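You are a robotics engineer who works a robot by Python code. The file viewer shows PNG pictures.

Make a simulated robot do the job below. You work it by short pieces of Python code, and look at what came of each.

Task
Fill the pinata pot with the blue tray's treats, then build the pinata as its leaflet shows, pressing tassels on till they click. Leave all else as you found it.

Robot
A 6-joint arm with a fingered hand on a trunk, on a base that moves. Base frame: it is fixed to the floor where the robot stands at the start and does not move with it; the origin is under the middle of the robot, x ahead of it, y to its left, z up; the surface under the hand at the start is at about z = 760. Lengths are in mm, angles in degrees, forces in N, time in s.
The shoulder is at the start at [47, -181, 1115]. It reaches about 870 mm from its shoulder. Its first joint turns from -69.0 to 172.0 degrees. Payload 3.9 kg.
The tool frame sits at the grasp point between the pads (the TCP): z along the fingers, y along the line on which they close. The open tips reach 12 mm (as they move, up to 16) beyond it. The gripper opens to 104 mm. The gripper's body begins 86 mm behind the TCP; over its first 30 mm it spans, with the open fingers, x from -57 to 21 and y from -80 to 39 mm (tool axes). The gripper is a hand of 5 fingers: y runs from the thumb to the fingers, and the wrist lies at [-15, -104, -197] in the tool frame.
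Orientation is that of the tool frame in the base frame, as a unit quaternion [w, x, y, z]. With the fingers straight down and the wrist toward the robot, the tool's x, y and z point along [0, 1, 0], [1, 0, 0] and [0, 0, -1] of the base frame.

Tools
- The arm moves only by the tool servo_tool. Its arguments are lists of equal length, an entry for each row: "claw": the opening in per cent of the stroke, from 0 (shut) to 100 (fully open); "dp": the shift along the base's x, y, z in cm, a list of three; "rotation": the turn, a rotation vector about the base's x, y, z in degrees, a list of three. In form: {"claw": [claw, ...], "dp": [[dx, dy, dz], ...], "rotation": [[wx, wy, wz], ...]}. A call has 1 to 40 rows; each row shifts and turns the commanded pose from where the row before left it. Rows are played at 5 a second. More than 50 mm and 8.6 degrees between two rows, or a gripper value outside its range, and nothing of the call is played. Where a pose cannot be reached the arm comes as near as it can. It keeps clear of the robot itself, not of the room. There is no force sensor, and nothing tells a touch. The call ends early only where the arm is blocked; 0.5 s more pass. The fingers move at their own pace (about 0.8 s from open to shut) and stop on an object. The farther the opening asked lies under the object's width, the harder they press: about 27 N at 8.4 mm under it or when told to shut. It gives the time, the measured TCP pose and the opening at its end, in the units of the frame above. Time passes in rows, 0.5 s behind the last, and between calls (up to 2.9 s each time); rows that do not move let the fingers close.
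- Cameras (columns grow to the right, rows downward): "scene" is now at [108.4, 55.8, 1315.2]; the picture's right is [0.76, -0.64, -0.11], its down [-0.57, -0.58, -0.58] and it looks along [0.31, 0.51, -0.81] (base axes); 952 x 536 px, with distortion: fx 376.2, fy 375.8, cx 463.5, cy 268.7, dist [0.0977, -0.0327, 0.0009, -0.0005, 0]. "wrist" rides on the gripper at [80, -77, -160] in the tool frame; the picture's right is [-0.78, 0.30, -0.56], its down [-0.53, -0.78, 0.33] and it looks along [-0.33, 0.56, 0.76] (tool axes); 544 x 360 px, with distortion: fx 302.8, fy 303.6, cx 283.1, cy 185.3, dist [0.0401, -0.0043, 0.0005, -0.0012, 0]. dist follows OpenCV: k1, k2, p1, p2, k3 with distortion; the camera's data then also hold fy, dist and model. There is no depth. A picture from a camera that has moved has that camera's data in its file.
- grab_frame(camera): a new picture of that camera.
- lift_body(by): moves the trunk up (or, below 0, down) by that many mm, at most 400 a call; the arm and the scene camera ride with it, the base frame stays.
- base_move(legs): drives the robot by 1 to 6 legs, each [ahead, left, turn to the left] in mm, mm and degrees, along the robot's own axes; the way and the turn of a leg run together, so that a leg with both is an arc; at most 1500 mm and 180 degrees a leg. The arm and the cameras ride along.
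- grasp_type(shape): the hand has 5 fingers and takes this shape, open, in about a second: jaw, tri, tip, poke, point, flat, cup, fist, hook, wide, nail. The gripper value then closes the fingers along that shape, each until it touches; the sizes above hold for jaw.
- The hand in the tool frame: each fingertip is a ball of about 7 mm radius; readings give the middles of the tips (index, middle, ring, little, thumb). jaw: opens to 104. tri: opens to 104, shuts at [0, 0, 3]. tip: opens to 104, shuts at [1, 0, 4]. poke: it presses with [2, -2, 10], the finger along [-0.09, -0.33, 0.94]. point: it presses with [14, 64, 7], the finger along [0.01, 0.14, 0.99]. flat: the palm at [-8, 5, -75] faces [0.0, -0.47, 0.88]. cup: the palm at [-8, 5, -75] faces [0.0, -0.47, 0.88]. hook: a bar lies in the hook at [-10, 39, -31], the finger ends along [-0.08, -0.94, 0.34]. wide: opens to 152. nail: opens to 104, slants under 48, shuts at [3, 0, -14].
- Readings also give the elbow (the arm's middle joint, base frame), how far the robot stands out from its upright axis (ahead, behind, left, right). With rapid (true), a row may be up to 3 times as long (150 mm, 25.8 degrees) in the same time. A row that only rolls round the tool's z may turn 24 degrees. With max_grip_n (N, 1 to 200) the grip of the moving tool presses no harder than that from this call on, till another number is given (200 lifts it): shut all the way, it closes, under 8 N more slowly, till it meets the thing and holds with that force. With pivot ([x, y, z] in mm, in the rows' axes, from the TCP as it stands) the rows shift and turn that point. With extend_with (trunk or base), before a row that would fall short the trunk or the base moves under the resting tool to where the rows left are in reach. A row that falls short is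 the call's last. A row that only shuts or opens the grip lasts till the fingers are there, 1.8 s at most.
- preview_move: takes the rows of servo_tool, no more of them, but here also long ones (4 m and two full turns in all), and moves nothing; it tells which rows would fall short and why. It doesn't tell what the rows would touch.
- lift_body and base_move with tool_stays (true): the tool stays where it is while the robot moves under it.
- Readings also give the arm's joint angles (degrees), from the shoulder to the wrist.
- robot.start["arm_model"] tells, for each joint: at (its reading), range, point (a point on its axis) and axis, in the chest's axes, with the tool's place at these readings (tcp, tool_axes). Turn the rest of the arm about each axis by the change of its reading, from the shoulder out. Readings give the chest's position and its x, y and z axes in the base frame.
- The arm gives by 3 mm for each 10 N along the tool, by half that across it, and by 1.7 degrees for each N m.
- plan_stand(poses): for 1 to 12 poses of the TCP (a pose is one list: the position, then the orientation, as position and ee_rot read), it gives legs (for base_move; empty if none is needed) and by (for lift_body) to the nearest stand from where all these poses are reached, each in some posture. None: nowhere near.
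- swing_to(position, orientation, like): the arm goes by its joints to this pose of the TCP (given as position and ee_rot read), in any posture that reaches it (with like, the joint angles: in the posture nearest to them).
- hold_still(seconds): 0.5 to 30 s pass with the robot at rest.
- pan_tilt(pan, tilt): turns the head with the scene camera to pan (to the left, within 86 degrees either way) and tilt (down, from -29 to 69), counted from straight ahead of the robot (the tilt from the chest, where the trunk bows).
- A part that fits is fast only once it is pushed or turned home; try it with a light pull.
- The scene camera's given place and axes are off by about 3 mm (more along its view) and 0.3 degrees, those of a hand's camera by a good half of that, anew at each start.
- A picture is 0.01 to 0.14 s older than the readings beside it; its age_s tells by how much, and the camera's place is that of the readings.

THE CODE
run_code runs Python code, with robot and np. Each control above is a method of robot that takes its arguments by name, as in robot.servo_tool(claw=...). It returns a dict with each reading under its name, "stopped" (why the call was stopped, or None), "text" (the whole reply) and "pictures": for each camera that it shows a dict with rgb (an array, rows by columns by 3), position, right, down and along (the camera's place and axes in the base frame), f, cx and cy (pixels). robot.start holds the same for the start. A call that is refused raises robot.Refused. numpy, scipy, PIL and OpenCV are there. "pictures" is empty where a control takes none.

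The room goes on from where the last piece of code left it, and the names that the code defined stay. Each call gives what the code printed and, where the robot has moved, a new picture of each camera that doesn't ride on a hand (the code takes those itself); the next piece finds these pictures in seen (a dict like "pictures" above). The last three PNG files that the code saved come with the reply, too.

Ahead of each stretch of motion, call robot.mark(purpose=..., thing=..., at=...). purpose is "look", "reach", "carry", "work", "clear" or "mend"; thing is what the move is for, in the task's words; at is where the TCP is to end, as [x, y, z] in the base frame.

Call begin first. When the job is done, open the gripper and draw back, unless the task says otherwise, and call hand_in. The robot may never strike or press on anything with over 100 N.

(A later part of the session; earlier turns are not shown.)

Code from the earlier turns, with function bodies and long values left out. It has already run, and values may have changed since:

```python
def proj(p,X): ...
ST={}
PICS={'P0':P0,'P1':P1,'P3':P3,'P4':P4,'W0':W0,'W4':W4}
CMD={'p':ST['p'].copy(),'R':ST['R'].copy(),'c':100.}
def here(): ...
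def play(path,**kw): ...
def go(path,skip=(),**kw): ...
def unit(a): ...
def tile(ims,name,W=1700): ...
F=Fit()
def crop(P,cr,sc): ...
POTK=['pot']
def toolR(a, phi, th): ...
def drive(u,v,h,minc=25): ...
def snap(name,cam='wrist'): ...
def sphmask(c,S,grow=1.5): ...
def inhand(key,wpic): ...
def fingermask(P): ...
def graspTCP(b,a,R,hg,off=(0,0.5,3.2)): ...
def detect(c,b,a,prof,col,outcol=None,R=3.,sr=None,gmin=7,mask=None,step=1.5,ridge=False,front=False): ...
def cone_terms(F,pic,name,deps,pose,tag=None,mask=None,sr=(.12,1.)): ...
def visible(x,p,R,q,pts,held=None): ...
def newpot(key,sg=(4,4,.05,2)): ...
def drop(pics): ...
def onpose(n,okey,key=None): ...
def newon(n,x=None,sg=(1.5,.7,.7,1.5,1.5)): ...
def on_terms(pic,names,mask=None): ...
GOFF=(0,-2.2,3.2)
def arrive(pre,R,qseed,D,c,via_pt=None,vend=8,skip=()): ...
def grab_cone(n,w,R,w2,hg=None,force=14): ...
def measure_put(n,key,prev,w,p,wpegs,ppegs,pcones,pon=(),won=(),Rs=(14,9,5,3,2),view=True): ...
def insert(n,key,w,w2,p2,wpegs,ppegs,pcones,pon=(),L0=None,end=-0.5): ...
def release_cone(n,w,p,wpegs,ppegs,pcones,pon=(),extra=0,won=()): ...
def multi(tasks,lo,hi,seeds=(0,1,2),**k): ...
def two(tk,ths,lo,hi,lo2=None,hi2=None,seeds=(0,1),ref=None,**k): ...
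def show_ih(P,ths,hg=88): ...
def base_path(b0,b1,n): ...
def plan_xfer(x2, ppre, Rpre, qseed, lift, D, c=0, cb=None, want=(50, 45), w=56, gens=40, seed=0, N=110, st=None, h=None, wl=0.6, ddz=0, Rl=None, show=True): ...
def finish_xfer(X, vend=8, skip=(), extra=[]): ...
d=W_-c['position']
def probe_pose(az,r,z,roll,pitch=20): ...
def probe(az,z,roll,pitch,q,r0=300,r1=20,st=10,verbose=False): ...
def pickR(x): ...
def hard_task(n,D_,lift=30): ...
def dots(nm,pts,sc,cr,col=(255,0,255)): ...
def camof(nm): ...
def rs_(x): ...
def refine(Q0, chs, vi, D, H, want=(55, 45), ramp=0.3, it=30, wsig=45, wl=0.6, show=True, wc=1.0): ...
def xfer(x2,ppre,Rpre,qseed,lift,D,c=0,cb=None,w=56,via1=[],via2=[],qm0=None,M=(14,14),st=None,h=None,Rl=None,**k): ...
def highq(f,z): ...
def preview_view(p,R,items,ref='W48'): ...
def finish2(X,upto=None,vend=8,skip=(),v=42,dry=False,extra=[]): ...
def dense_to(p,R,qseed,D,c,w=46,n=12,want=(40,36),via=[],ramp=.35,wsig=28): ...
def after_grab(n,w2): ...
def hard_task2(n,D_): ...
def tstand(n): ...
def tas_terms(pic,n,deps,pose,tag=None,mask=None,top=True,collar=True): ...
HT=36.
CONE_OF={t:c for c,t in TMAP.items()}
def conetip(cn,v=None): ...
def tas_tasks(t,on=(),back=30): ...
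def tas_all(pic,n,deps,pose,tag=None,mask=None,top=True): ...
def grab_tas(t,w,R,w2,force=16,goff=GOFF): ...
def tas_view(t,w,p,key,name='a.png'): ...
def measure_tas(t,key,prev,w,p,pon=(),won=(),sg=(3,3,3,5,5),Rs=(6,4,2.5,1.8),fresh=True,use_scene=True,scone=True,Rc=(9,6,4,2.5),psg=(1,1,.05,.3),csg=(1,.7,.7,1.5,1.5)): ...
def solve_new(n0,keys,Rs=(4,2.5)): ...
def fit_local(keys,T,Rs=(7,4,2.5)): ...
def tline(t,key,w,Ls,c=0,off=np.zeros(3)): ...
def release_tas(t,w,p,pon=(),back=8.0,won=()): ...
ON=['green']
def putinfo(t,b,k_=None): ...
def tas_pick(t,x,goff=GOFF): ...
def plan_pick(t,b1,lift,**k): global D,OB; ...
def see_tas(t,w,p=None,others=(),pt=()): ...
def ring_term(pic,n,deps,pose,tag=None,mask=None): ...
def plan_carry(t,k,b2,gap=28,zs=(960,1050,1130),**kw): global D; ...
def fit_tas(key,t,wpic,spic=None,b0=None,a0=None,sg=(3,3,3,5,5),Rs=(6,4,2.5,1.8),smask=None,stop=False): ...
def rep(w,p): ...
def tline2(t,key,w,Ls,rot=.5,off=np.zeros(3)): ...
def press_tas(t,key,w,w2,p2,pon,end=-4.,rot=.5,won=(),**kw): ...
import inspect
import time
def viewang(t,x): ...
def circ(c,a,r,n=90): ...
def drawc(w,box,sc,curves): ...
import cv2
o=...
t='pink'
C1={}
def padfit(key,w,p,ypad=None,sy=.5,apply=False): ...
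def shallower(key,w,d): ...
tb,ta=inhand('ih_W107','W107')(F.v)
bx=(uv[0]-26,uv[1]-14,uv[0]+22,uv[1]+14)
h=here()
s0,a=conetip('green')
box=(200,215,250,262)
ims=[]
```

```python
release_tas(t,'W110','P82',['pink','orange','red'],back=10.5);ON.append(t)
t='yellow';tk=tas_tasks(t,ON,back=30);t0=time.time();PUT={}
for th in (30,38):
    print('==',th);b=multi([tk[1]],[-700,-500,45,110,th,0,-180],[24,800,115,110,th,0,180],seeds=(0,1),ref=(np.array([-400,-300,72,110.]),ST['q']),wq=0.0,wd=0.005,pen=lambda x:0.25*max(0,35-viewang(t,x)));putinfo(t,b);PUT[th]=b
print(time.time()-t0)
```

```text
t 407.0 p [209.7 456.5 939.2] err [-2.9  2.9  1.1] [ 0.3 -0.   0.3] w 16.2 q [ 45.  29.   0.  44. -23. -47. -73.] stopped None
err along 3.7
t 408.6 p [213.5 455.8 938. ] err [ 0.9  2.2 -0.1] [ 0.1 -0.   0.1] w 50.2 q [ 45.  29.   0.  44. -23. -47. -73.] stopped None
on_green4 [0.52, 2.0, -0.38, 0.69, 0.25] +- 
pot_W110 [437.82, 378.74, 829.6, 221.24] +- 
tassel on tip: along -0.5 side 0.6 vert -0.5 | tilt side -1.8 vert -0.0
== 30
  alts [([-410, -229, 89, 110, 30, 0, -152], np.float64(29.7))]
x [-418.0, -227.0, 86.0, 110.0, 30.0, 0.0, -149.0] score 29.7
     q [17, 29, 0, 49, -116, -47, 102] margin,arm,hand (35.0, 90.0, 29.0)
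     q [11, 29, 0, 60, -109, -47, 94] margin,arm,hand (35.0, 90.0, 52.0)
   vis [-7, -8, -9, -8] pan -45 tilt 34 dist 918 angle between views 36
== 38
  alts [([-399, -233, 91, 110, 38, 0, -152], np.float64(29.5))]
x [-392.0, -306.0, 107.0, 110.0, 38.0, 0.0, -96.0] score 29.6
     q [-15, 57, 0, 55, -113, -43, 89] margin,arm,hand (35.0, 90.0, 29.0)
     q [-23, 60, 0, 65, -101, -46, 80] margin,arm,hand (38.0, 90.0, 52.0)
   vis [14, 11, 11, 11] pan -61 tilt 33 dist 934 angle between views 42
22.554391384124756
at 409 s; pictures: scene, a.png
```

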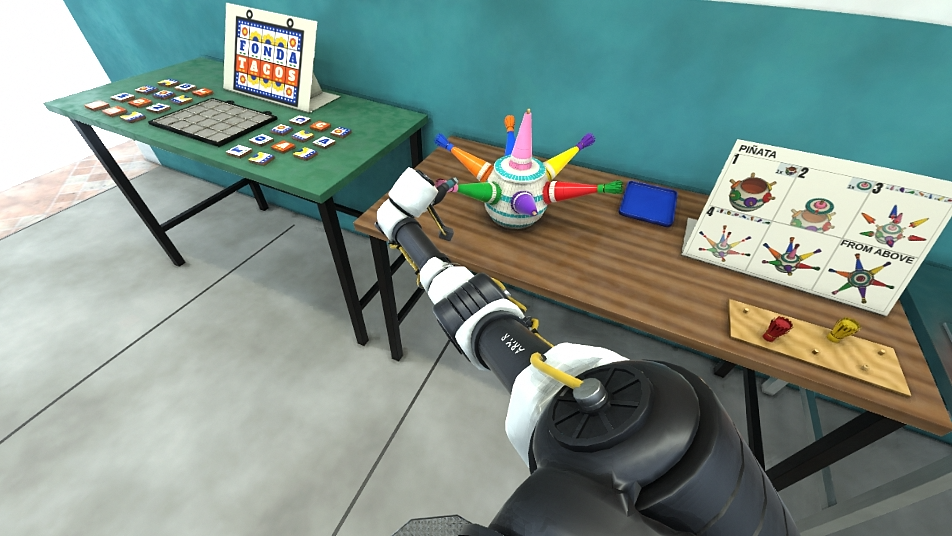

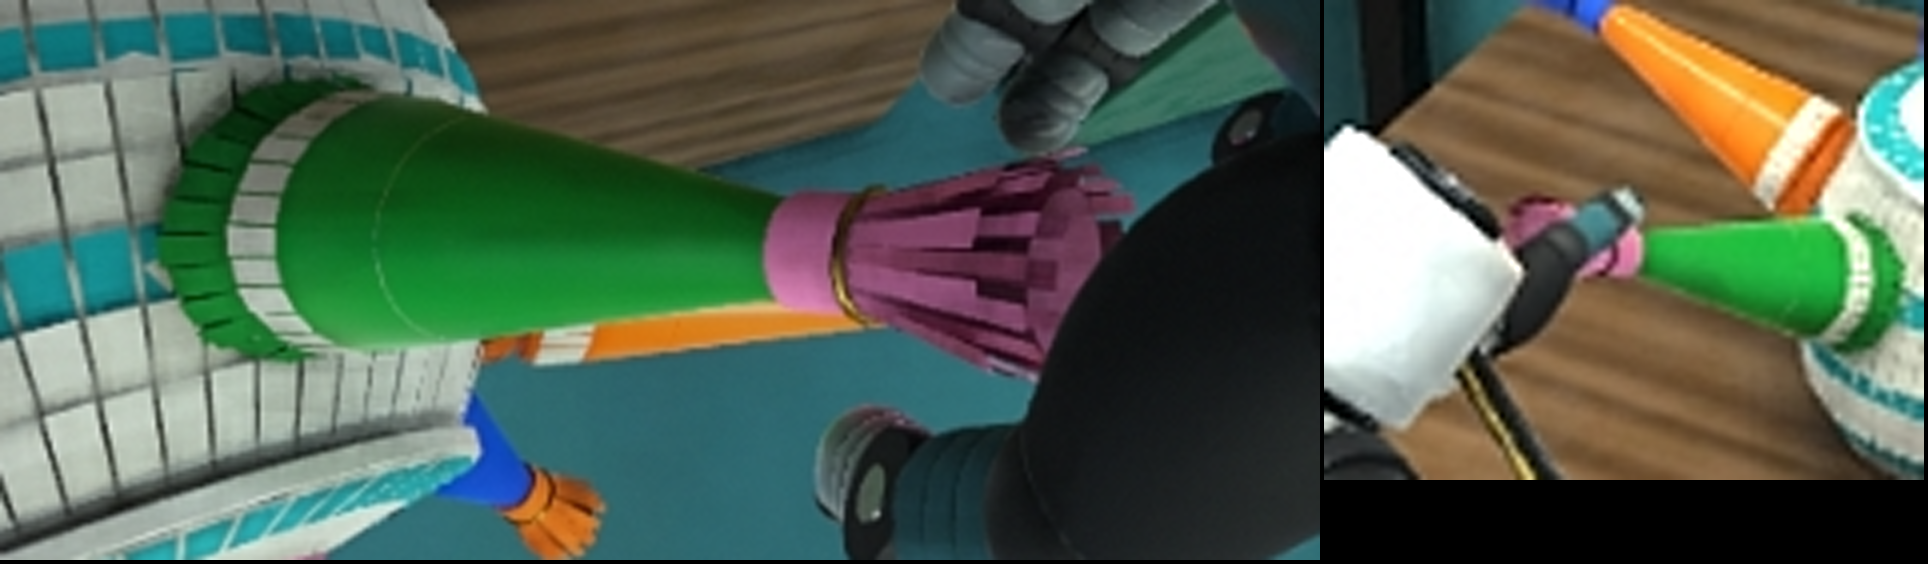

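```python
t0=time.time();PUT={};qref=np.array([15,46,0,48,0,-55,20.])
for th in (25,38):
  for ph in ((-130,-90),(-90,-50),(-50,-10),(-10,40),(40,120)):
    print('==',th,ph);b=multi([tk[1]],[-700,-600,25,110,th,0,ph[0]],[24,800,125,110,th,0,ph[1]],seeds=(0,),ref=(np.array([-400,-300,72,110.]),qref),wq=0.02,wd=0.004,pen=lambda x:0.2*max(0,30-viewang(t,x)));putinfo(t,b);PUT[th,ph[0]]=b
print(time.time()-t0)
```

```text
== 25 (-130, -90)
  alts []
x [-380.0, -329.0, 109.0, 110.0, 25.0, 0.0, -118.0] score 28.2
     q [-12, 54, 0, 60, -92, -43, 88] margin,arm,hand (35.0, 90.0, 30.0)
     q [-19, 56, 0, 70, -82, -48, 80] margin,arm,hand (40.0, 90.0, 54.0)
   vis [8, 2, 1, -1] pan -61 tilt 33 dist 936 angle between views 31
== 25 (-90, -50)
  alts []
x [-374.0, -305.0, 82.0, 110.0, 25.0, 0.0, -51.0] score 28.4
     q [23, 30, 0, 79, 47, -42, -136] margin,arm,hand (34.0, 90.0, 28.0)
     q [18, 31, 0, 88, 42, -43, -129] margin,arm,hand (35.0, 90.0, 54.0)
   vis [1, 4, 4, 3] pan -35 tilt 34 dist 921 angle between views 88
== 25 (-50, -10)
  alts []
x [-380.0, -297.0, 83.0, 110.0, 25.0, 0.0, -45.0] score 28.4
     q [21, 34, 0, 81, 48, -45, -138] margin,arm,hand (34.0, 90.0, 28.0)
     q [16, 35, 0, 90, 44, -46, -130] margin,arm,hand (38.0, 90.0, 54.0)
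   vis [0, 4, 4, 2] pan -37 tilt 34 dist 921 angle between views 85
== 25 (-10, 40)
  alts []
x [-560.0, 129.0, 61.0, 110.0, 25.0, 0.0, 40.0] score 26.8
     q [46, 38, 0, 49, 19, -80, 132] margin,arm,hand (35.0, 90.0, 29.0)
     q [36, 42, 0, 65, 25, -86, 137] margin,arm,hand (29.0, 90.0, 54.0)
   vis [4, -5, -7, -9] pan -46 tilt 33 dist 954 angle between views 86
== 25 (40, 120)
  alts []
x [-460.0, -206.0, 92.0, 110.0, 25.0, 0.0, 120.0] score 28.1
     q [32, 29, 0, 48, -49, -77, 124] margin,arm,hand (34.0, 90.0, 29.0)
     q [26, 30, 0, 60, -47, -84, 120] margin,arm,hand (31.0, 90.0, 53.0)
   vis [-19, -16, -15, -13] pan -54 tilt 33 dist 941 angle between views 41
== 38 (-130, -90)
  alts []
x [-389.0, -311.0, 104.0, 110.0, 38.0, 0.0, -106.0] score 28.2
     q [-3, 49, 0, 52, -119, -43, 90] margin,arm,hand (35.0, 81.0, 29.0)
     q [-10, 51, 0, 62, -108, -45, 81] margin,arm,hand (37.0, 90.0, 52.0)
   vis [16, 13, 12, 12] pan -57 tilt 33 dist 934 angle between views 34
== 38 (-90, -50)
  alts []
x [-389.0, -307.0, 108.0, 110.0, 38.0, 0.0, -90.0] score 28.0
     q [-20, 61, 0, 57, -112, -41, 88] margin,arm,hand (33.0, 90.0, 29.0)
     q [-30, 65, 0, 67, -99, -46, 79] margin,arm,hand (36.0, 90.0, 52.0)
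   vis [12, 10, 10, 10] pan -61 tilt 33 dist 932 angle between views 49
== 38 (-50, -10)
  alts []
x [-282.0, -327.0, 92.0, 110.0, 38.0, 0.0, -27.0] score 27.7
     q [4, 45, 0, 98, 48, -45, -138] margin,arm,hand (34.0, 90.0, 28.0)
     q [-1, 47, 0, 105, 44, -45, -131] margin,arm,hand (37.0, 90.0, 53.0)
   vis [-4, -3, 0, 2] pan -40 tilt 36 dist 871 angle between views 57
== 38 (-10, 40)
  alts []
x [-266.0, -341.0, 98.0, 110.0, 38.0, 0.0, -10.0] score 27.4
     q [0, 55, 0, 100, 50, -55, -138] margin,arm,hand (34.0, 90.0, 28.0)
     q [-6, 60, 0, 108, 48, -53, -129] margin,arm,hand (35.0, 90.0, 53.0)
   vis [-5, -4, -2, 2] pan -45 tilt 36 dist 869 angle between views 37
== 38 (40, 120)
  alts []
x [-579.0, 110.0, 73.0, 110.0, 38.0, 0.0, 99.0] score 27.5
     q [33, 42, 0, 51, -15, -74, 106] margin,arm,hand (37.0, 90.0, 28.0)
     q [24, 46, 0, 65, -9, -81, 108] margin,arm,hand (34.0, 90.0, 51.0)
   vis [-4, -6, -9, -5] pan -57 tilt 32 dist 970 angle between views 32
72.97101497650146
at 409 s; pictures: none, as the robot has not moved
```

```python
t0=time.time()
def visx(t,x,q):
    s0,a=conetip(CONE_OF[t]);R=toolR(a,x[6],x[4]);p=graspTCP(s0+a*15,a,R,HT,GOFF);return visible(x,p,R,q,[s0+a*L for L in (-40,0,10,22)])
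for th in (38,44):
  for hh in ((80,92),(92,104),(104,120)):
    print('==',th,hh);b=multi([tk[1]],[-700,-700,hh[0],110,th,0,-135],[24,300,hh[1],110,th,0,-70],seeds=(1,),ref=(np.array([-400,-450,85,110.]),np.array([-3,49,0,52,-119,-43,90.])),wq=0.02,wd=0.004,pen=lambda x:0.2*max(0,36-viewang(t,x)));putinfo(t,b);PUT[th,'h',hh[0]]=b
print(time.time()-t0)
```

```text
== 38 (80, 92)
  alts []
x [-448.0, -172.0, 86.0, 110.0, 38.0, 0.0, -130.0] score 29.0
     q [10, 38, 0, 49, -128, -47, 105] margin,arm,hand (35.0, 89.0, 28.0)
     q [2, 39, 0, 59, -119, -47, 97] margin,arm,hand (39.0, 90.0, 52.0)
   vis [1, 0, 1, 0] pan -49 tilt 34 dist 920 angle between views 38
== 38 (92, 104)
  alts []
x [-379.0, -333.0, 103.0, 110.0, 38.0, 0.0, -110.0] score 29.5
     q [4, 45, 0, 49, -122, -43, 90] margin,arm,hand (35.0, 77.0, 29.0)
     q [-3, 46, 0, 59, -112, -43, 80] margin,arm,hand (35.0, 89.0, 52.0)
   vis [15, 12, 12, 12] pan -55 tilt 33 dist 937 angle between views 37
== 38 (104, 120)
  alts []
x [-358.0, -362.0, 107.0, 110.0, 38.0, 0.0, -110.0] score 29.4
     q [3, 45, 0, 48, -116, -45, 85] margin,arm,hand (34.0, 71.0, 29.0)
     q [-4, 46, 0, 59, -106, -46, 76] margin,arm,hand (38.0, 85.0, 52.0)
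   vis [15, 12, 11, 11] pan -57 tilt 33 dist 938 angle between views 44
== 44 (80, 92)
  alts []
x [-438.0, -160.0, 86.0, 110.0, 44.0, 0.0, -127.0] score 29.0
     q [8, 38, 0, 47, -131, -53, 102] margin,arm,hand (33.0, 76.0, 28.0)
     q [1, 39, 0, 58, -123, -52, 94] margin,arm,hand (41.0, 90.0, 51.0)
   vis [1, 6, 8, 7] pan -50 tilt 34 dist 909 angle between views 36
== 44 (92, 104)
  alts []
x [-365.0, -331.0, 103.0, 110.0, 44.0, 0.0, -103.0] score 29.4
     q [4, 45, 0, 48, -129, -46, 87] margin,arm,hand (34.0, 67.0, 28.0)
     q [-4, 46, 0, 58, -119, -45, 78] margin,arm,hand (37.0, 77.0, 52.0)
   vis [14, 11, 11, 11] pan -54 tilt 34 dist 927 angle between views 43
== 44 (104, 120)
  alts []
x [-351.0, -372.0, 108.0, 110.0, 44.0, 0.0, -95.0] score 29.4
     q [1, 49, 0, 48, -128, -42, 85] margin,arm,hand (34.0, 77.0, 29.0)
     q [-7, 50, 0, 58, -116, -42, 75] margin,arm,hand (34.0, 83.0, 52.0)
   vis [10, 8, 8, 9] pan -57 tilt 33 dist 938 angle between views 60
61.95921993255615
at 409 s; pictures: none, as the robot has not moved
```

```python
t0=time.time();th=38;b2=PUT[38,'h',92]
for nm,L,H in (('A',[-500,-1200,60,110,th,-90,0],[24,0,105,110,th,-20,0]),('B',[-500,-1200,60,110,th,-20,0],[24,0,105,110,th,40,0]),('C',[-600,-1200,60,110,th,40,0],[24,0,105,110,th,140,0])):
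    print(nm);C1[nm]=multi([tk[0]],L,H,seeds=(0,1),ref=(b2[0][:4],b2[2][1][0]),wq=0.04,wd=0.008)
print(time.time()-t0)
```

```text
A
  alts [([-335, -170, 64, 110, 38, -20, 0], np.float64(23.0))]
x [-332.0, -160.0, 63.0, 110.0, 38.0, -20.0, 0.0] score 23.5
     q [13, 49, 0, 41, -4, -76, 49] margin,arm,hand (27.0, 58.0, 28.0)
     q [4, 58, 0, 59, 8, -88, 49] margin,arm,hand (27.0, 90.0, 98.0)
B
  alts [([-385, -331, 67, 110, 38, 12, 0], np.float64(26.0))]
x [-389.0, -335.0, 69.0, 110.0, 38.0, 10.0, 0.0] score 26.0
     q [11, 44, 0, 54, -9, -69, 37] margin,arm,hand (40.0, 61.0, 28.0)
     q [7, 52, 0, 67, 0, -80, 35] margin,arm,hand (35.0, 90.0, 98.0)
C
  alts [([-392, -395, 69, 110, 38, 40, 0], np.float64(25.3))]
x [-397.0, -375.0, 67.0, 110.0, 38.0, 40.0, 0.0] score 25.4
     q [-2, 47, 0, 69, -1, -52, 22] margin,arm,hand (44.0, 90.0, 28.0)
     q [-8, 58, 0, 82, 9, -60, 25] margin,arm,hand (39.0, 90.0, 98.0)
41.33719491958618
at 409 s; pictures: none, as the robot has not moved
```

```python
b1=C1['B'];lift=-ST['R'][:,2]*40;print(lift)
X,g,Rk=plan_pick(t,b1,lift,want=(65,68))
```

```text
[-39.6  -3.2   4.6]
cost 1014 len 959 direct 888 margin 31.0 sig 80.0
  arm  [90, 90, 90, 90, 90, 90, 90, 90, 90, 90, 90, 90, 90, 90, 90, 90, 90, 90, 90, 90, 90, 90, 90, 90, 90, 90, 90, 90, 90, 90, 90, 90, 90, 90, 90, 90, 90, 90, 90, 90]
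  hand [16, 29, 36, 43, 50, 56, 64, 72, 81, 90, 100, 108, 111, 111, 111, 86, 67, 65, 81, 103, 106, 106, 106, 106, 106, 94, 68, 67, 67, 67, 68, 68, 67, 67, 68, 69, 59, 48, 37, 27]
  ql [ 40.  26.   0.  54. -23. -54. -73.] qm [ 15.  29.   0.  85. -28. -81. -19.] qp [ 16.  47.   0.  64.  -5. -78.  35.] 
  mid [119.4 287.5 893.7] after [ 393.4 -244.3  893.7]
rows 11 ikerr 0.1 at 0 margin 31.0 at 0 maxdq 9.0 qend [ 15.  29.   0.  85. -28. -81. -19.] 
  near [((4, 0), 'hand_tas_pink'), ((30, 0), 'hand_cone_green')]
sweep ('tas_red', 61) legs 377 max u -389
[[173, 450, 943], [147, 417, 929], [135, 379, 918], [129, 340, 907], [122, 301, 897], [174, 213, 894], [248, 96, 894], [312, -28, 894], [365, -156, 894], [404, -252, 897], [433, -279, 900], [457, -311, 890], [476, -341, 873], [494, -373, 854]]
at 409 s; pictures: none, as the robot has not moved
```

```python
go(X['p1']);assert ST['r']['stopped'] is None and np.linalg.norm(ST['p']-CMD['p'])<5
robot.mark(purpose='reach',thing='yellow tassel',at=g.tolist());drive(*b1[0][:3],minc=35);finish2(X)
see_tas(t,'W111',others=[]);snap('P83','scene');print(F.v['t_yellow'],F.sd('t_yellow'))
```

```text
rows 11 ikerr 0.1 at 0 margin 31.0 at 0 maxdq 9.0 qend [ 15.  29.   0.  85. -28. -81. -19.] 
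  near [((4, 0), 'hand_tas_pink'), ((30, 0), 'hand_cone_green')]
t 411.9 p [120.9 289.3 891.8] err [ 1.5  1.8 -1.9] [-0.3 -0.3 -0.1] w 50.2 q [ 15.  28.   0.  85. -29. -81. -20.] stopped None
sweep ('tas_red', 61) legs 377 max u -389
base [-308.5 -409.7   68.6] uv [-391.6 -331.2] p [ 391.8 -245.5  893.3] stopped None t 415.1 out [492.0, 313.0, 284.0, 618.0]
rows 11 ikerr 0.0 at 10 margin 33.0 at 3 maxdq 8.0 qend [ 17.  47.   0.  61.  -6. -77.  34.] 
  near [((26, 10), 'hand_tas_yellow')]
t 417.7 p [ 493.9 -372.5  854.2] err [ 0.2  0.1 -0.2] [-0.   0.1 -0.2] w 50.2 q [ 17.  47.   0.  63.  -6. -78.  34.] stopped None
W111 [-0.94, 0.27, -0.42, 0.04, 0.12, -0.01] +- [0.35, 0.36, 0.53, 0.08, 0.08, 0.09]
t_yellow [494.46, -389.45] +- [0.2, 0.14]
[ 494.5 -389.5] [0.2 0.1]
at 418 s; pictures: scene, a.png
```

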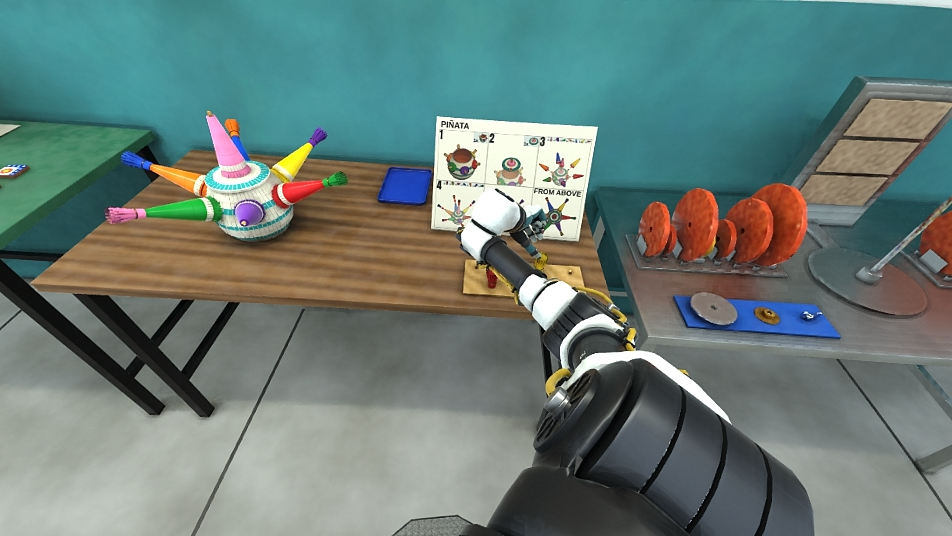

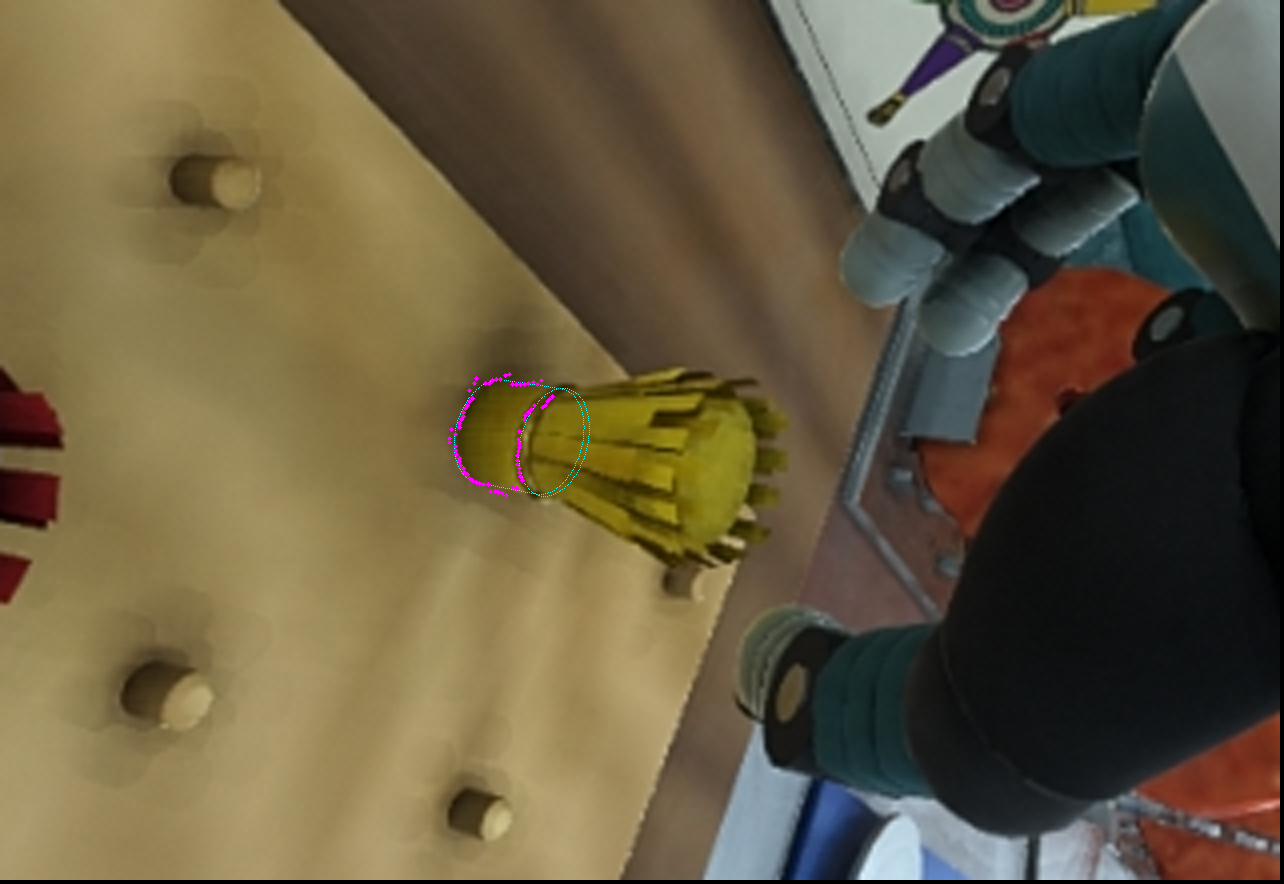

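```python
k=grab_tas(t,'W111',Rk,'W112',force=16,goff=GOFF)
X=plan_carry(t,k,b2,gap=27,want=(70,70),zs=(900,960,1050))
```

```text
true tcp [ 492.9 -372.2  853.2] cmd [ 493.7 -372.6  854.4] [ 0.   0.2 -0.3]
rows 6 ikerr 0.0 at 4 margin 39.0 at 4 maxdq 3.0 qend [ 18.  44.   0.  53. -10. -69.  36.] 
  near [((28, 4), 'hand_table'), ((41, 5), 'hand_tas_red')]
t 420.5 p [ 498.  -387.7  807.1] err [ 1.7 -0.6  1.6] [-0.2  0.2  0.2] w 18.0 q [ 16.  44.   0.  55.  -9. -70.  36.] stopped None
[[8.7, 14.9, 3.9], [-7.6, 15.6, 4.0], [-24.7, -6.9, -57.2], [-36.4, -7.7, -63.5], [0.0, -17.3, 2.8]]
ih_W112 base [22.5 -3.5 29.8] tilt 32.7 -0.3 axis at pads [ 3.8 -3.6  0.8] sd [0.68, 0.88, 2.2, 0.93, 1.43]
[ 494.5 -389.   769.8] [-1.   5.3 57. ] stood at [ 494.5 -389.5  767. ]
cost 820 len 702 direct 659 margin 41.0 sig 71.0
  arm  [84, 86, 88, 90, 90, 90, 90, 90, 90, 90, 90, 90, 89, 88, 87, 87, 88, 89, 90, 90, 90, 90, 90, 90, 90, 90, 90, 90, 90, 90, 90, 90, 90, 90, 90, 90, 90, 90, 90, 90]
  hand [32, 40, 48, 57, 65, 70, 70, 70, 70, 70, 70, 70, 71, 73, 75, 77, 80, 84, 89, 96, 103, 108, 108, 108, 108, 91, 76, 74, 73, 69, 64, 60, 55, 51, 45, 40, 34, 27, 21, 15]
  ql [ 16.  47.   0.  59.  -6. -74.  35.] qm [ -4.  41.   0.  75. -69. -54.  55.] qp [   0.   48.    0.   63. -105.  -38.   78.] 
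  mid [ 448.  -268.8  918.4] after [247.2 137.  918.4]
rows 12 ikerr 0.1 at 11 margin 40.0 at 0 maxdq 9.0 qend [ -4.  41.   0.  75. -69. -54.  55.] 
  near [((11, 0), 'held_table'), ((35, 0), 'hand_table')]
sweep ('table', 68) legs 368 max u -379
[[496, -387, 834], [496, -359, 859], [489, -333, 883], [475, -306, 901], [455, -278, 914], [434, -200, 918], [400, -99, 918], [353, -4, 918], [294, 84, 918], [244, 141, 921], [235, 153, 930], [228, 167, 938], [229, 185, 947], [236, 205, 955]]
at 421 s; pictures: scene, a.png
```

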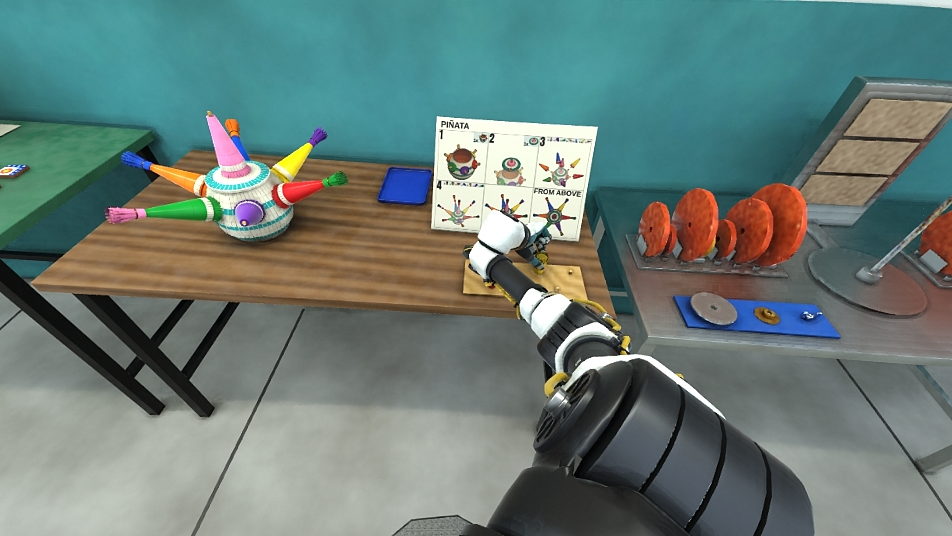

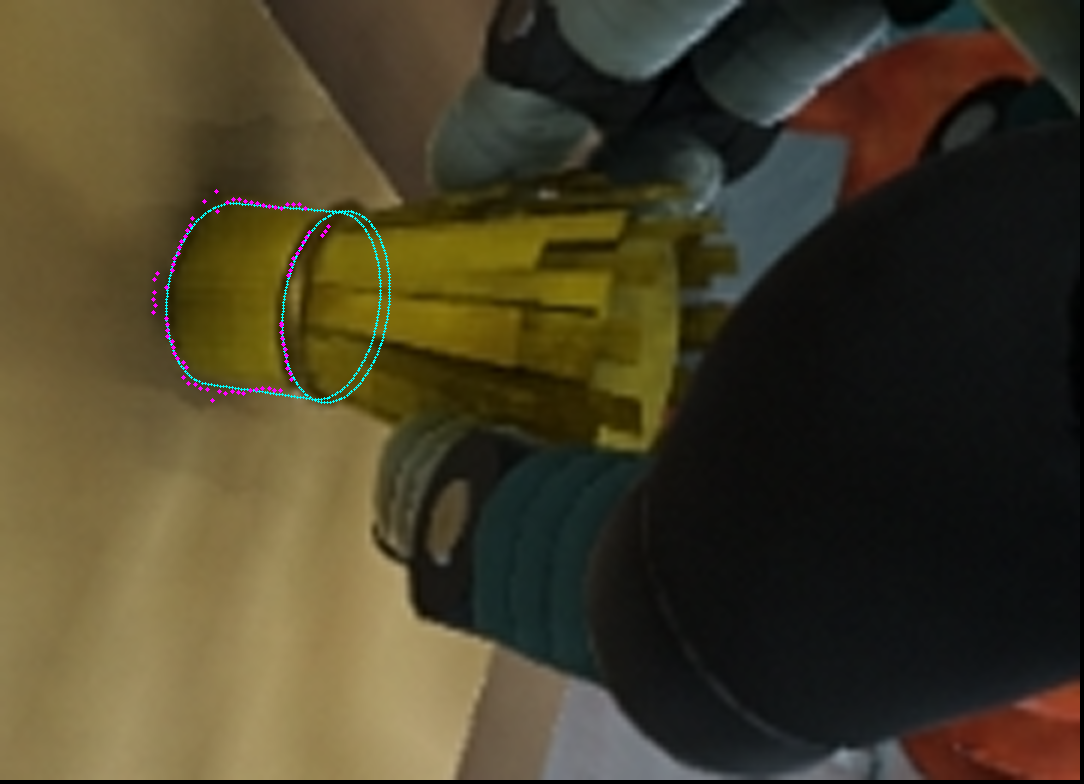

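```python
robot.mark(purpose='carry',thing='yellow tassel',at=X['ppre'].tolist());r=go(X['p1']);assert ST['r']['stopped'] is None and np.linalg.norm(ST['p']-CMD['p'])<5
drive(*b2[0][:3],minc=40);finish2(X);snap('W113');snap('P84','scene');print(ST['r']['fingertips'])
measure_tas(t,'ih_W113',k,'W113','P84',['pink','yellow','red'],[],Rc=(9,7,5,4,2.5)); rep('W113','P84')
```

```text
rows 12 ikerr 0.1 at 11 margin 40.0 at 0 maxdq 9.0 qend [ -4.  41.   0.  75. -69. -54.  55.] 
  near [((11, 0), 'held_table'), ((35, 0), 'hand_table')]
t 423.4 p [ 448.4 -269.3  918.5] err [ 0.4 -0.5  0.1] [-0.3 -0.2  0.1] w 16.8 q [ -4.  41.   0.  76. -69. -55.  54.] stopped None
sweep ('table', 67) legs 368 max u -379
base [-298.3 -407.   103.1] uv [-381.1 -330.8] p [244.9 138.3 919.1] stopped None t 425.6 out [462.0, 302.0, 294.0, 668.0]
rows 8 ikerr 0.0 at 3 margin 47.0 at 0 maxdq 7.0 qend [   0.   49.    0.   63. -105.  -38.   78.] 
  near [((14, 7), 'held_cone_purple'), ((41, 7), 'hand_cone_purple')]
t 427.6 p [236.4 205.7 955.1] err [0.5 0.3 0.1] [0.1 0.2 0.1] w 16.8 q [  -0.   49.    0.   64. -103.  -38.   77.] stopped None
[[9.2, 13.5, 4.0], [-8.0, 14.7, 4.3], [-25.3, -5.0, -65.6], [-36.7, -5.9, -70.8], [0.0, -15.9, 2.8]]
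ih_W113 base [19.4 -0.1 29. ] tilt 30.2 -1.1 axis at pads [ 3.3 -0.8  1.3] sd [0.35, 0.4, 0.98, 0.88, 1.17]
W113 [0.46, -0.1, -0.27, -0.01, -0.03, -0.01] +- [0.49, 0.45, 0.49, 0.08, 0.08, 0.09]
P84 [0.01, 0.06, -0.01, -0.0, -0.02, 0.08] +- [0.52, 0.52, 0.54, 0.03, 0.04, 0.08]
pot_W113 [439.56, 379.13, 829.59, 220.64] +- [0.64, 0.58, 0.05, 0.19]
on_purple1 [0.48, 1.09, 1.06, -0.28, 0.51] +- [0.79, 0.54, 0.46, 0.22, 0.36]
   in hand [19.4 -0.1 29.1] 30.3 -1.2 sd [0.37, 0.42, 1.04, 0.89, 1.18] tip [283.3 245.6 927.8]
along 33.0 side 1.0 vert -1.8 | tilt side -0.7 vert -3.7
   res [('W113', 'held', 'Tyellow', 61, 0.25, 0.37), ('W113', 'held_ring', 'Tyellow', 26, -0.13, 0.41), ('P84', 'held', 'Tyellow', 15, -0.15, 0.73)]
at 428 s; pictures: scene, a.png
```

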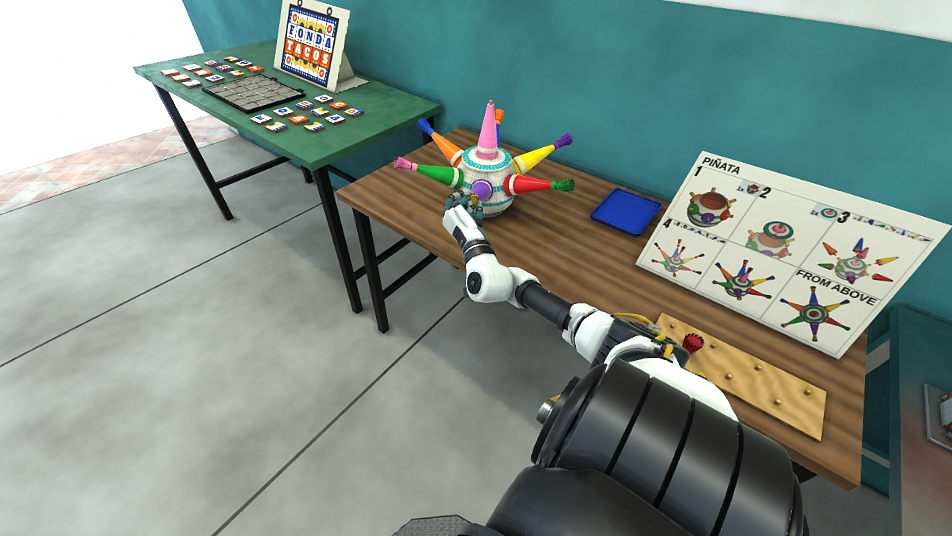

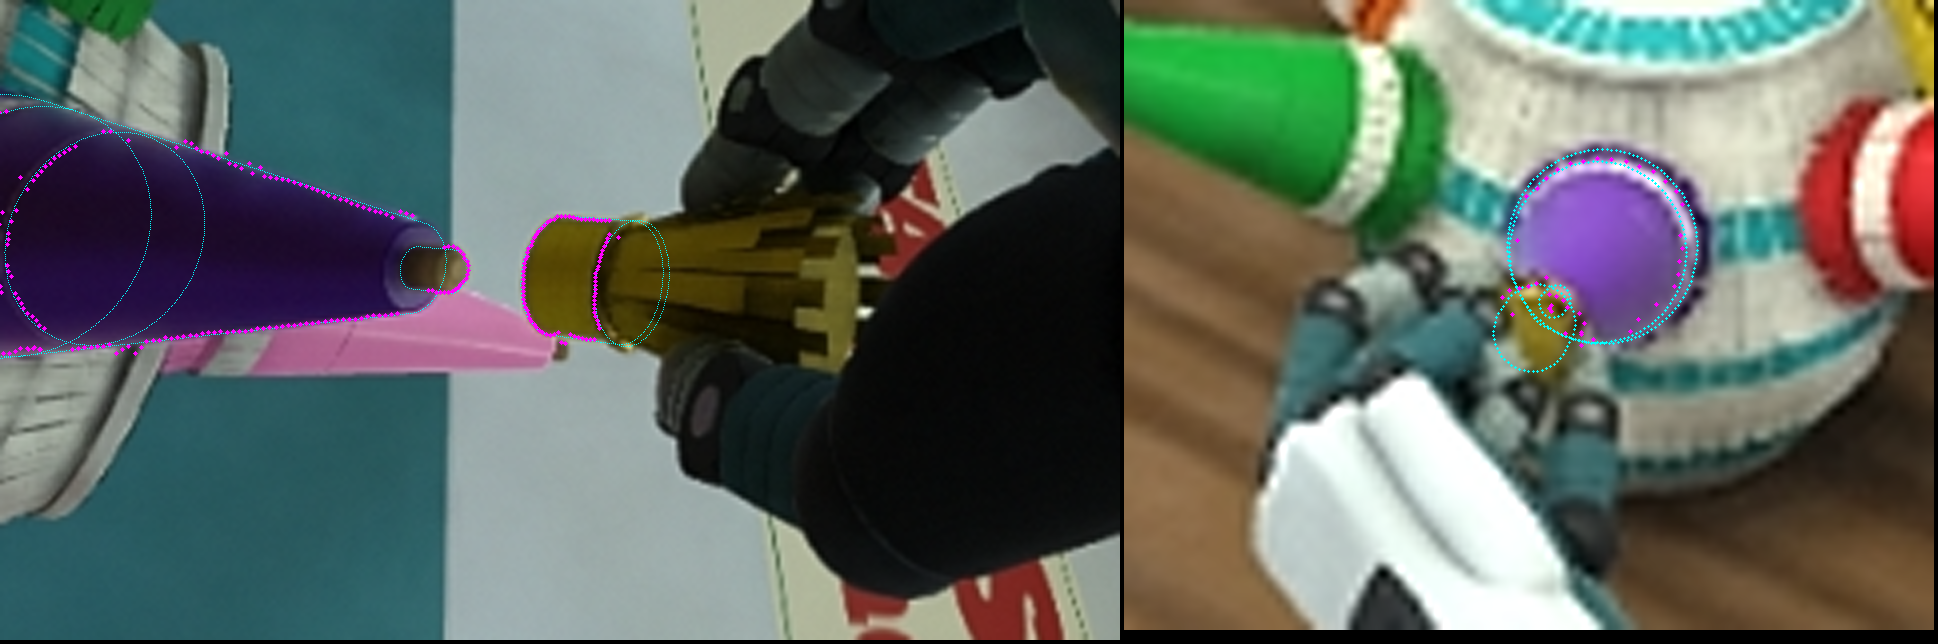

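```python
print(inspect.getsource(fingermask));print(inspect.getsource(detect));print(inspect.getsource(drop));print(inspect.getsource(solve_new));print(F.v['tr'])
tb,ta=inhand('ih_W113','W113')(F.v);s0,a=conetip('purple');bx=(456,174,504,216)
pc=F.cam('W113');o=np.array(pc['position']);d=unit((s0-o)-a*((s0-o)@a));print('depth dir in scene',proj(F.cam('P84'),s0+d*10)-proj(F.cam('P84'),s0))
tile([drawc('P84',bx,20,[(circ(tb,ta,9.9),(0,255,0)),(circ(tb+ta*50,ta,12.5),(0,255,255)),(circ(s0,a,8.1),(255,0,0))]),crop(PICS['P84'],bx,20)],'a.png',2000)
tile([drawc('W113',(170,205,280,268),17,[(circ(tb,ta,9.9),(0,255,0)),(circ(tb+ta*15.1,ta,10.4),(0,255,255)),(circ(s0,a,8.1),(255,0,0)),(circ(s0+a*10,a,3.8),(255,0,0))])],'b.png',2000)
```

```text
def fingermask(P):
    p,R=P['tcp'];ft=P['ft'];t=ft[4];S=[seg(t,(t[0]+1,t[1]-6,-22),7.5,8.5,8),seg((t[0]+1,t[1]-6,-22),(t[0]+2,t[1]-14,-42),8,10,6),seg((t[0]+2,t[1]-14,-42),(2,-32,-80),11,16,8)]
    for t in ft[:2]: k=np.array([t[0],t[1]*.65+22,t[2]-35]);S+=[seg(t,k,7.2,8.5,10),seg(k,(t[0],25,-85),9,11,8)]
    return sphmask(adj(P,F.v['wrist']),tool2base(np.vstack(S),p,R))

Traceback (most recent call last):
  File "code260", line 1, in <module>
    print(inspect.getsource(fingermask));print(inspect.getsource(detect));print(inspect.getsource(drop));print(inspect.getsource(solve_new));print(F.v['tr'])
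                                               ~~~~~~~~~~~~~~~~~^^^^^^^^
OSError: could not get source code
at 428 s; pictures: none, as the robot has not moved
```

```python
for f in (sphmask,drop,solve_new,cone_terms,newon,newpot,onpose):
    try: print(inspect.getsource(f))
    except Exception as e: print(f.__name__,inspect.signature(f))
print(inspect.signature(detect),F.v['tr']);m=fingermask(PICS['W113']);print(type(m),getattr(m,'shape',None),getattr(m,'dtype',None),m.mean() if hasattr(m,'mean') else None)
tb,ta=inhand('ih_W113','W113')(F.v);s0,a=conetip('purple');bx=(456,174,504,216)
pc=F.cam('W113');o=np.array(pc['position']);d=unit((s0-o)-a*((s0-o)@a));print('depth dir in scene',proj(F.cam('P84'),s0+d*10)-proj(F.cam('P84'),s0))
tile([drawc('P84',bx,20,[(circ(tb,ta,9.9),(0,255,0)),(circ(tb+ta*50,ta,12.5),(0,255,255)),(circ(s0,a,8.1),(255,0,0))]),crop(PICS['P84'],bx,20)],'a.png',2000)
tile([drawc('W113',(170,205,280,268),17,[(circ(tb,ta,9.9),(0,255,0)),(circ(tb+ta*15.1,ta,10.4),(0,255,255)),(circ(s0,a,8.1),(255,0,0)),(circ(s0+a*10,a,3.8),(255,0,0))])],'b.png',2000)
```

```text
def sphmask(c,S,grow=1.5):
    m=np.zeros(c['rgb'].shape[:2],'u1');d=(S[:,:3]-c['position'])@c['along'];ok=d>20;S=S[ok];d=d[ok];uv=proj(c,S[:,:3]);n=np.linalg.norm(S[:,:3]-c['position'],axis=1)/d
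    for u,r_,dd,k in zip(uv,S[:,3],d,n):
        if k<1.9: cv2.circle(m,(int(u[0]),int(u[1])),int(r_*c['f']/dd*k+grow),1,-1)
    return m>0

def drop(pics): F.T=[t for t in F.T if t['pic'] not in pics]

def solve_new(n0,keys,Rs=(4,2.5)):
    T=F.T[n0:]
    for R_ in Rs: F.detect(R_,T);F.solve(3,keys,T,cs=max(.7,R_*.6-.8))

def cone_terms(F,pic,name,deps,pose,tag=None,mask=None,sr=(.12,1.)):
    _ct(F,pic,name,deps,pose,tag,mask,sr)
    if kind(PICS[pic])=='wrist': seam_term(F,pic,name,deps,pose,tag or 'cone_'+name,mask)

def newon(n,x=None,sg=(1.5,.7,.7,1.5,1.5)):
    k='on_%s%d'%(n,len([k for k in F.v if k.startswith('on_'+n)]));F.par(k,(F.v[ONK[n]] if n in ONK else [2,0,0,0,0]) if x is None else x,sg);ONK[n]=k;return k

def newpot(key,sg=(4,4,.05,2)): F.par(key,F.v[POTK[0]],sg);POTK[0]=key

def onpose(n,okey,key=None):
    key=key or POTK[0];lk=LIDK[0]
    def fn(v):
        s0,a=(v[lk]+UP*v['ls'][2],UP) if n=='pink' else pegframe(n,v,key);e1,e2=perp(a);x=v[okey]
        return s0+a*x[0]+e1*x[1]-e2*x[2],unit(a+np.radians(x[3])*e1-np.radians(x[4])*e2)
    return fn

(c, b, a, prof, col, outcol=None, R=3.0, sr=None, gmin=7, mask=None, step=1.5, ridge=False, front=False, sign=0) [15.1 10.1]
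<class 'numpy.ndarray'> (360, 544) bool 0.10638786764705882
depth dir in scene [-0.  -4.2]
at 428 s; pictures: a.png, b.png
```

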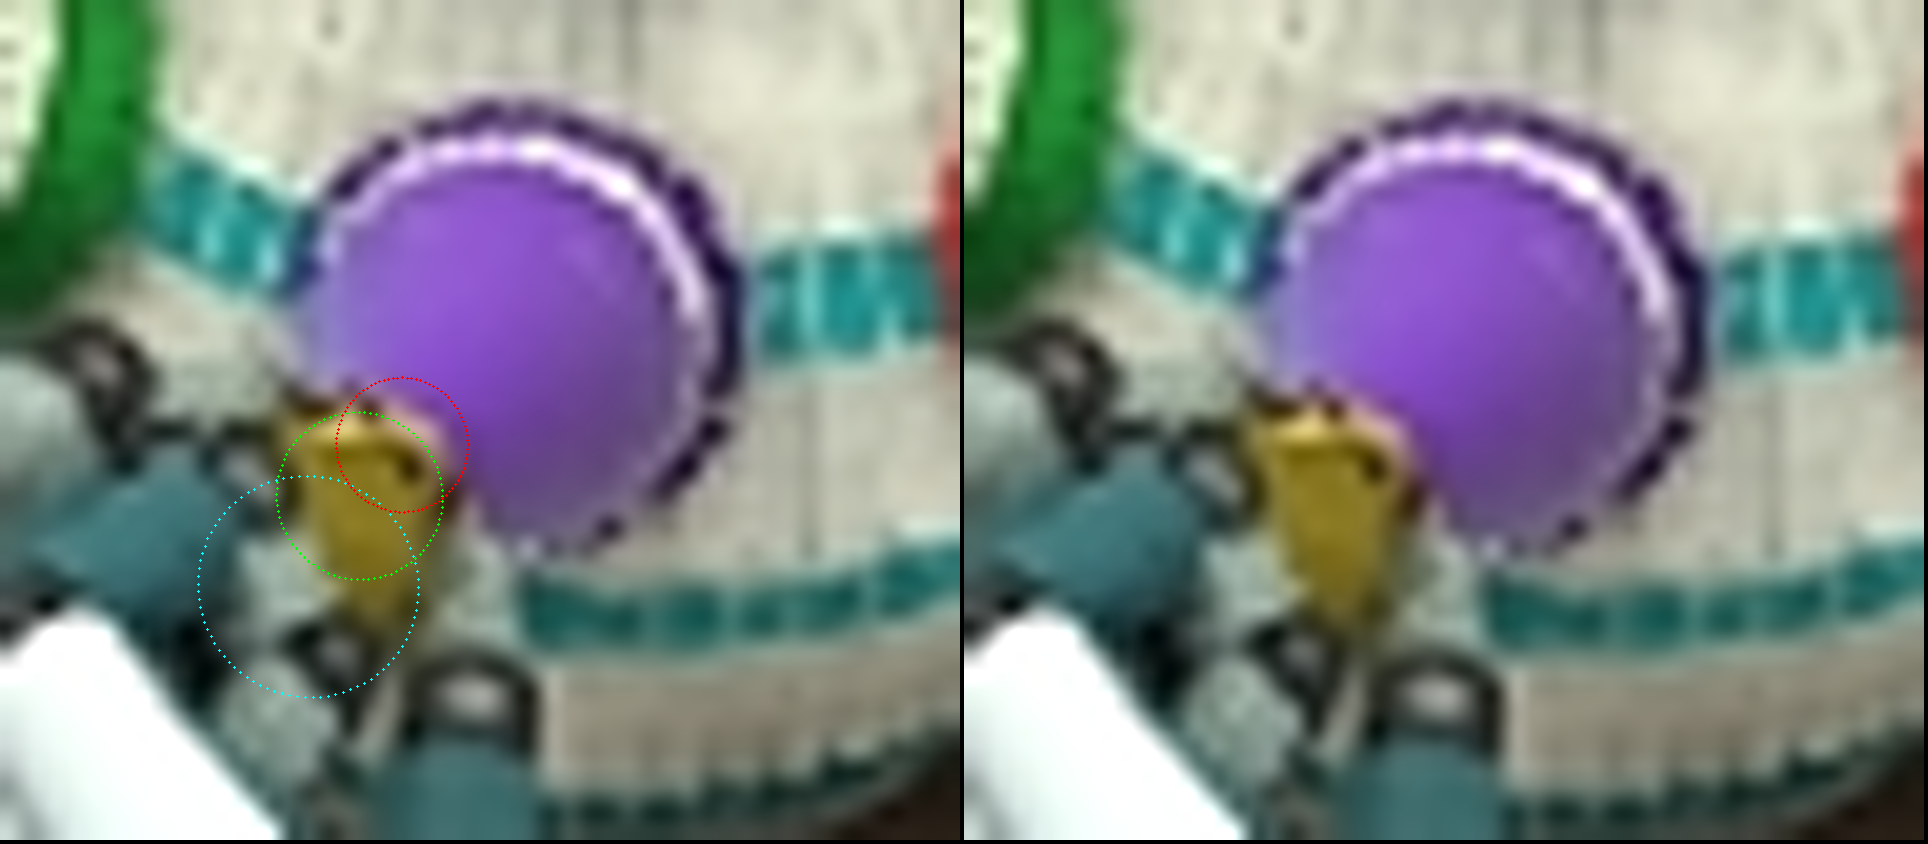

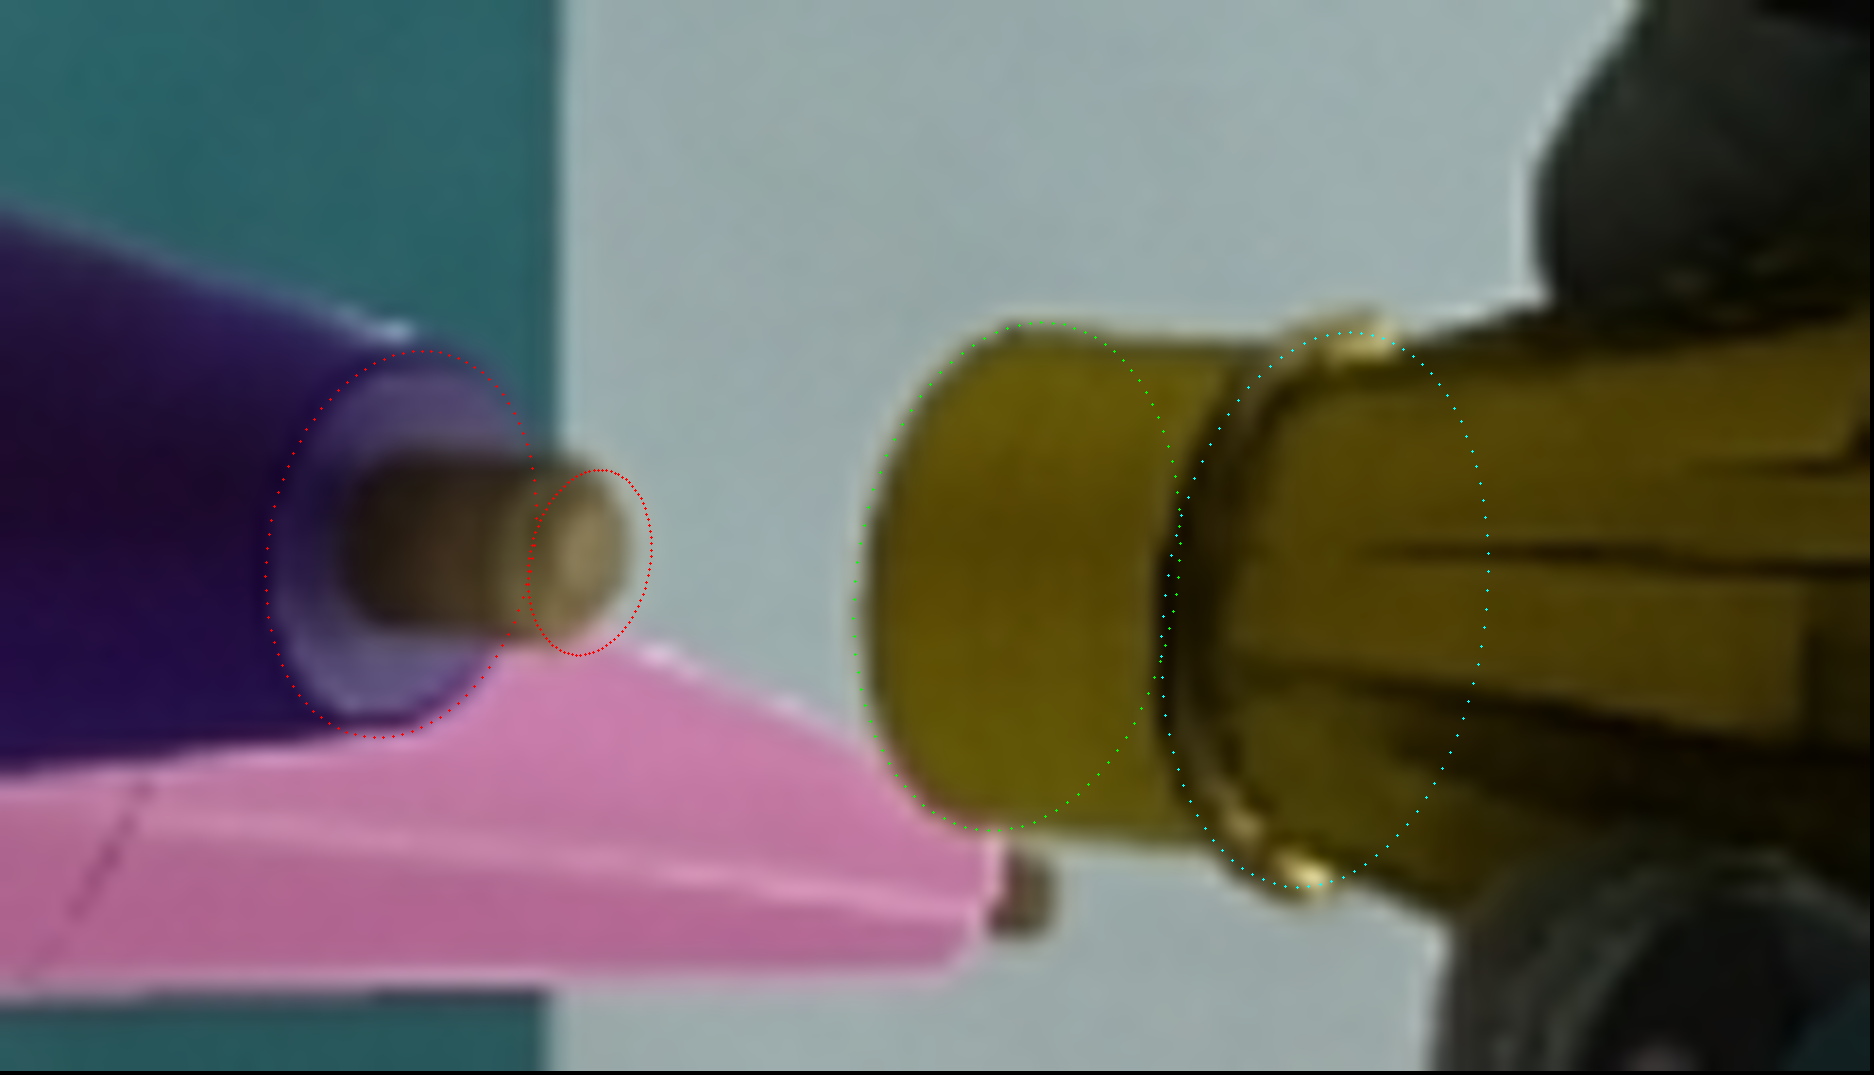

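```python
def polymask(pic,pts):
    m=np.zeros(PICS[pic]['rgb'].shape[:2],'u1');cv2.fillPoly(m,[np.array(pts,np.int32)],1);return m>0
drop(['W113','P84','P83']);n0=len(F.T)
for w in ('W113','P84','P83'): F.v[w][:]=0
F.par('pot_j',F.v['pot_W110'],(1.5,1.5,.05,.6));POTK[0]='pot_j';kp=newon('purple',x=F.v['on_purple0'] if 'on_purple0' in F.v else None,sg=(1,.8,.8,1.5,1.5));print(kp,F.v[kp])
m84=polymask('P84',[(440,186),(470,190),(479,196),(484,204),(486,240),(440,240)])
on_terms('W113',['purple','pink'],fingermask(PICS['W113']));on_terms('P84',['purple','pink','yellow','red','green','orange'],m84);on_terms('P83',['purple','pink','yellow','red','green','orange'])
solve_new(n0,['W113','P84','P83','pot_j',kp],(5,3.5,2.5,1.8));F.show('W113','P84','P83','pot_j',kp);print(conetip('purple'));rep('W113','P84')
uv=proj(F.cam('P83'),conetip('purple')[0]).astype(int)
tile([F.view('W113',None,4,crop=(60,170,300,320)),F.view('P83',None,9,crop=(uv[0]-50,uv[1]-60,uv[0]+55,uv[1]+25)),F.view('P84',None,9,crop=(430,130,535,215))],'a.png',2000)
```

```text
on_purple2 [ 2.6  1.  -0.4 -0.2 -0.7]
W113 [-0.02, 0.03, -0.03, 0.03, 0.05, -0.04] +- [0.44, 0.41, 0.48, 0.06, 0.06, 0.08]
P84 [0.06, -0.04, 0.02, 0.0, 0.01, 0.02] +- [0.52, 0.52, 0.54, 0.03, 0.04, 0.06]
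P83 [-0.12, 0.03, 0.05, 0.02, 0.04, -0.03] +- [0.52, 0.51, 0.53, 0.04, 0.03, 0.05]
pot_j [437.12, 377.91, 829.59, 220.9] +- [0.44, 0.46, 0.05, 0.1]
on_purple2 [0.59, 0.34, 0.0, -0.16, -0.55] +- [0.56, 0.42, 0.33, 0.15, 0.25]
(array([280.6, 242.4, 924.9]), array([-0.7, -0.6,  0.4]))
   res []
at 428 s; pictures: a.png
```

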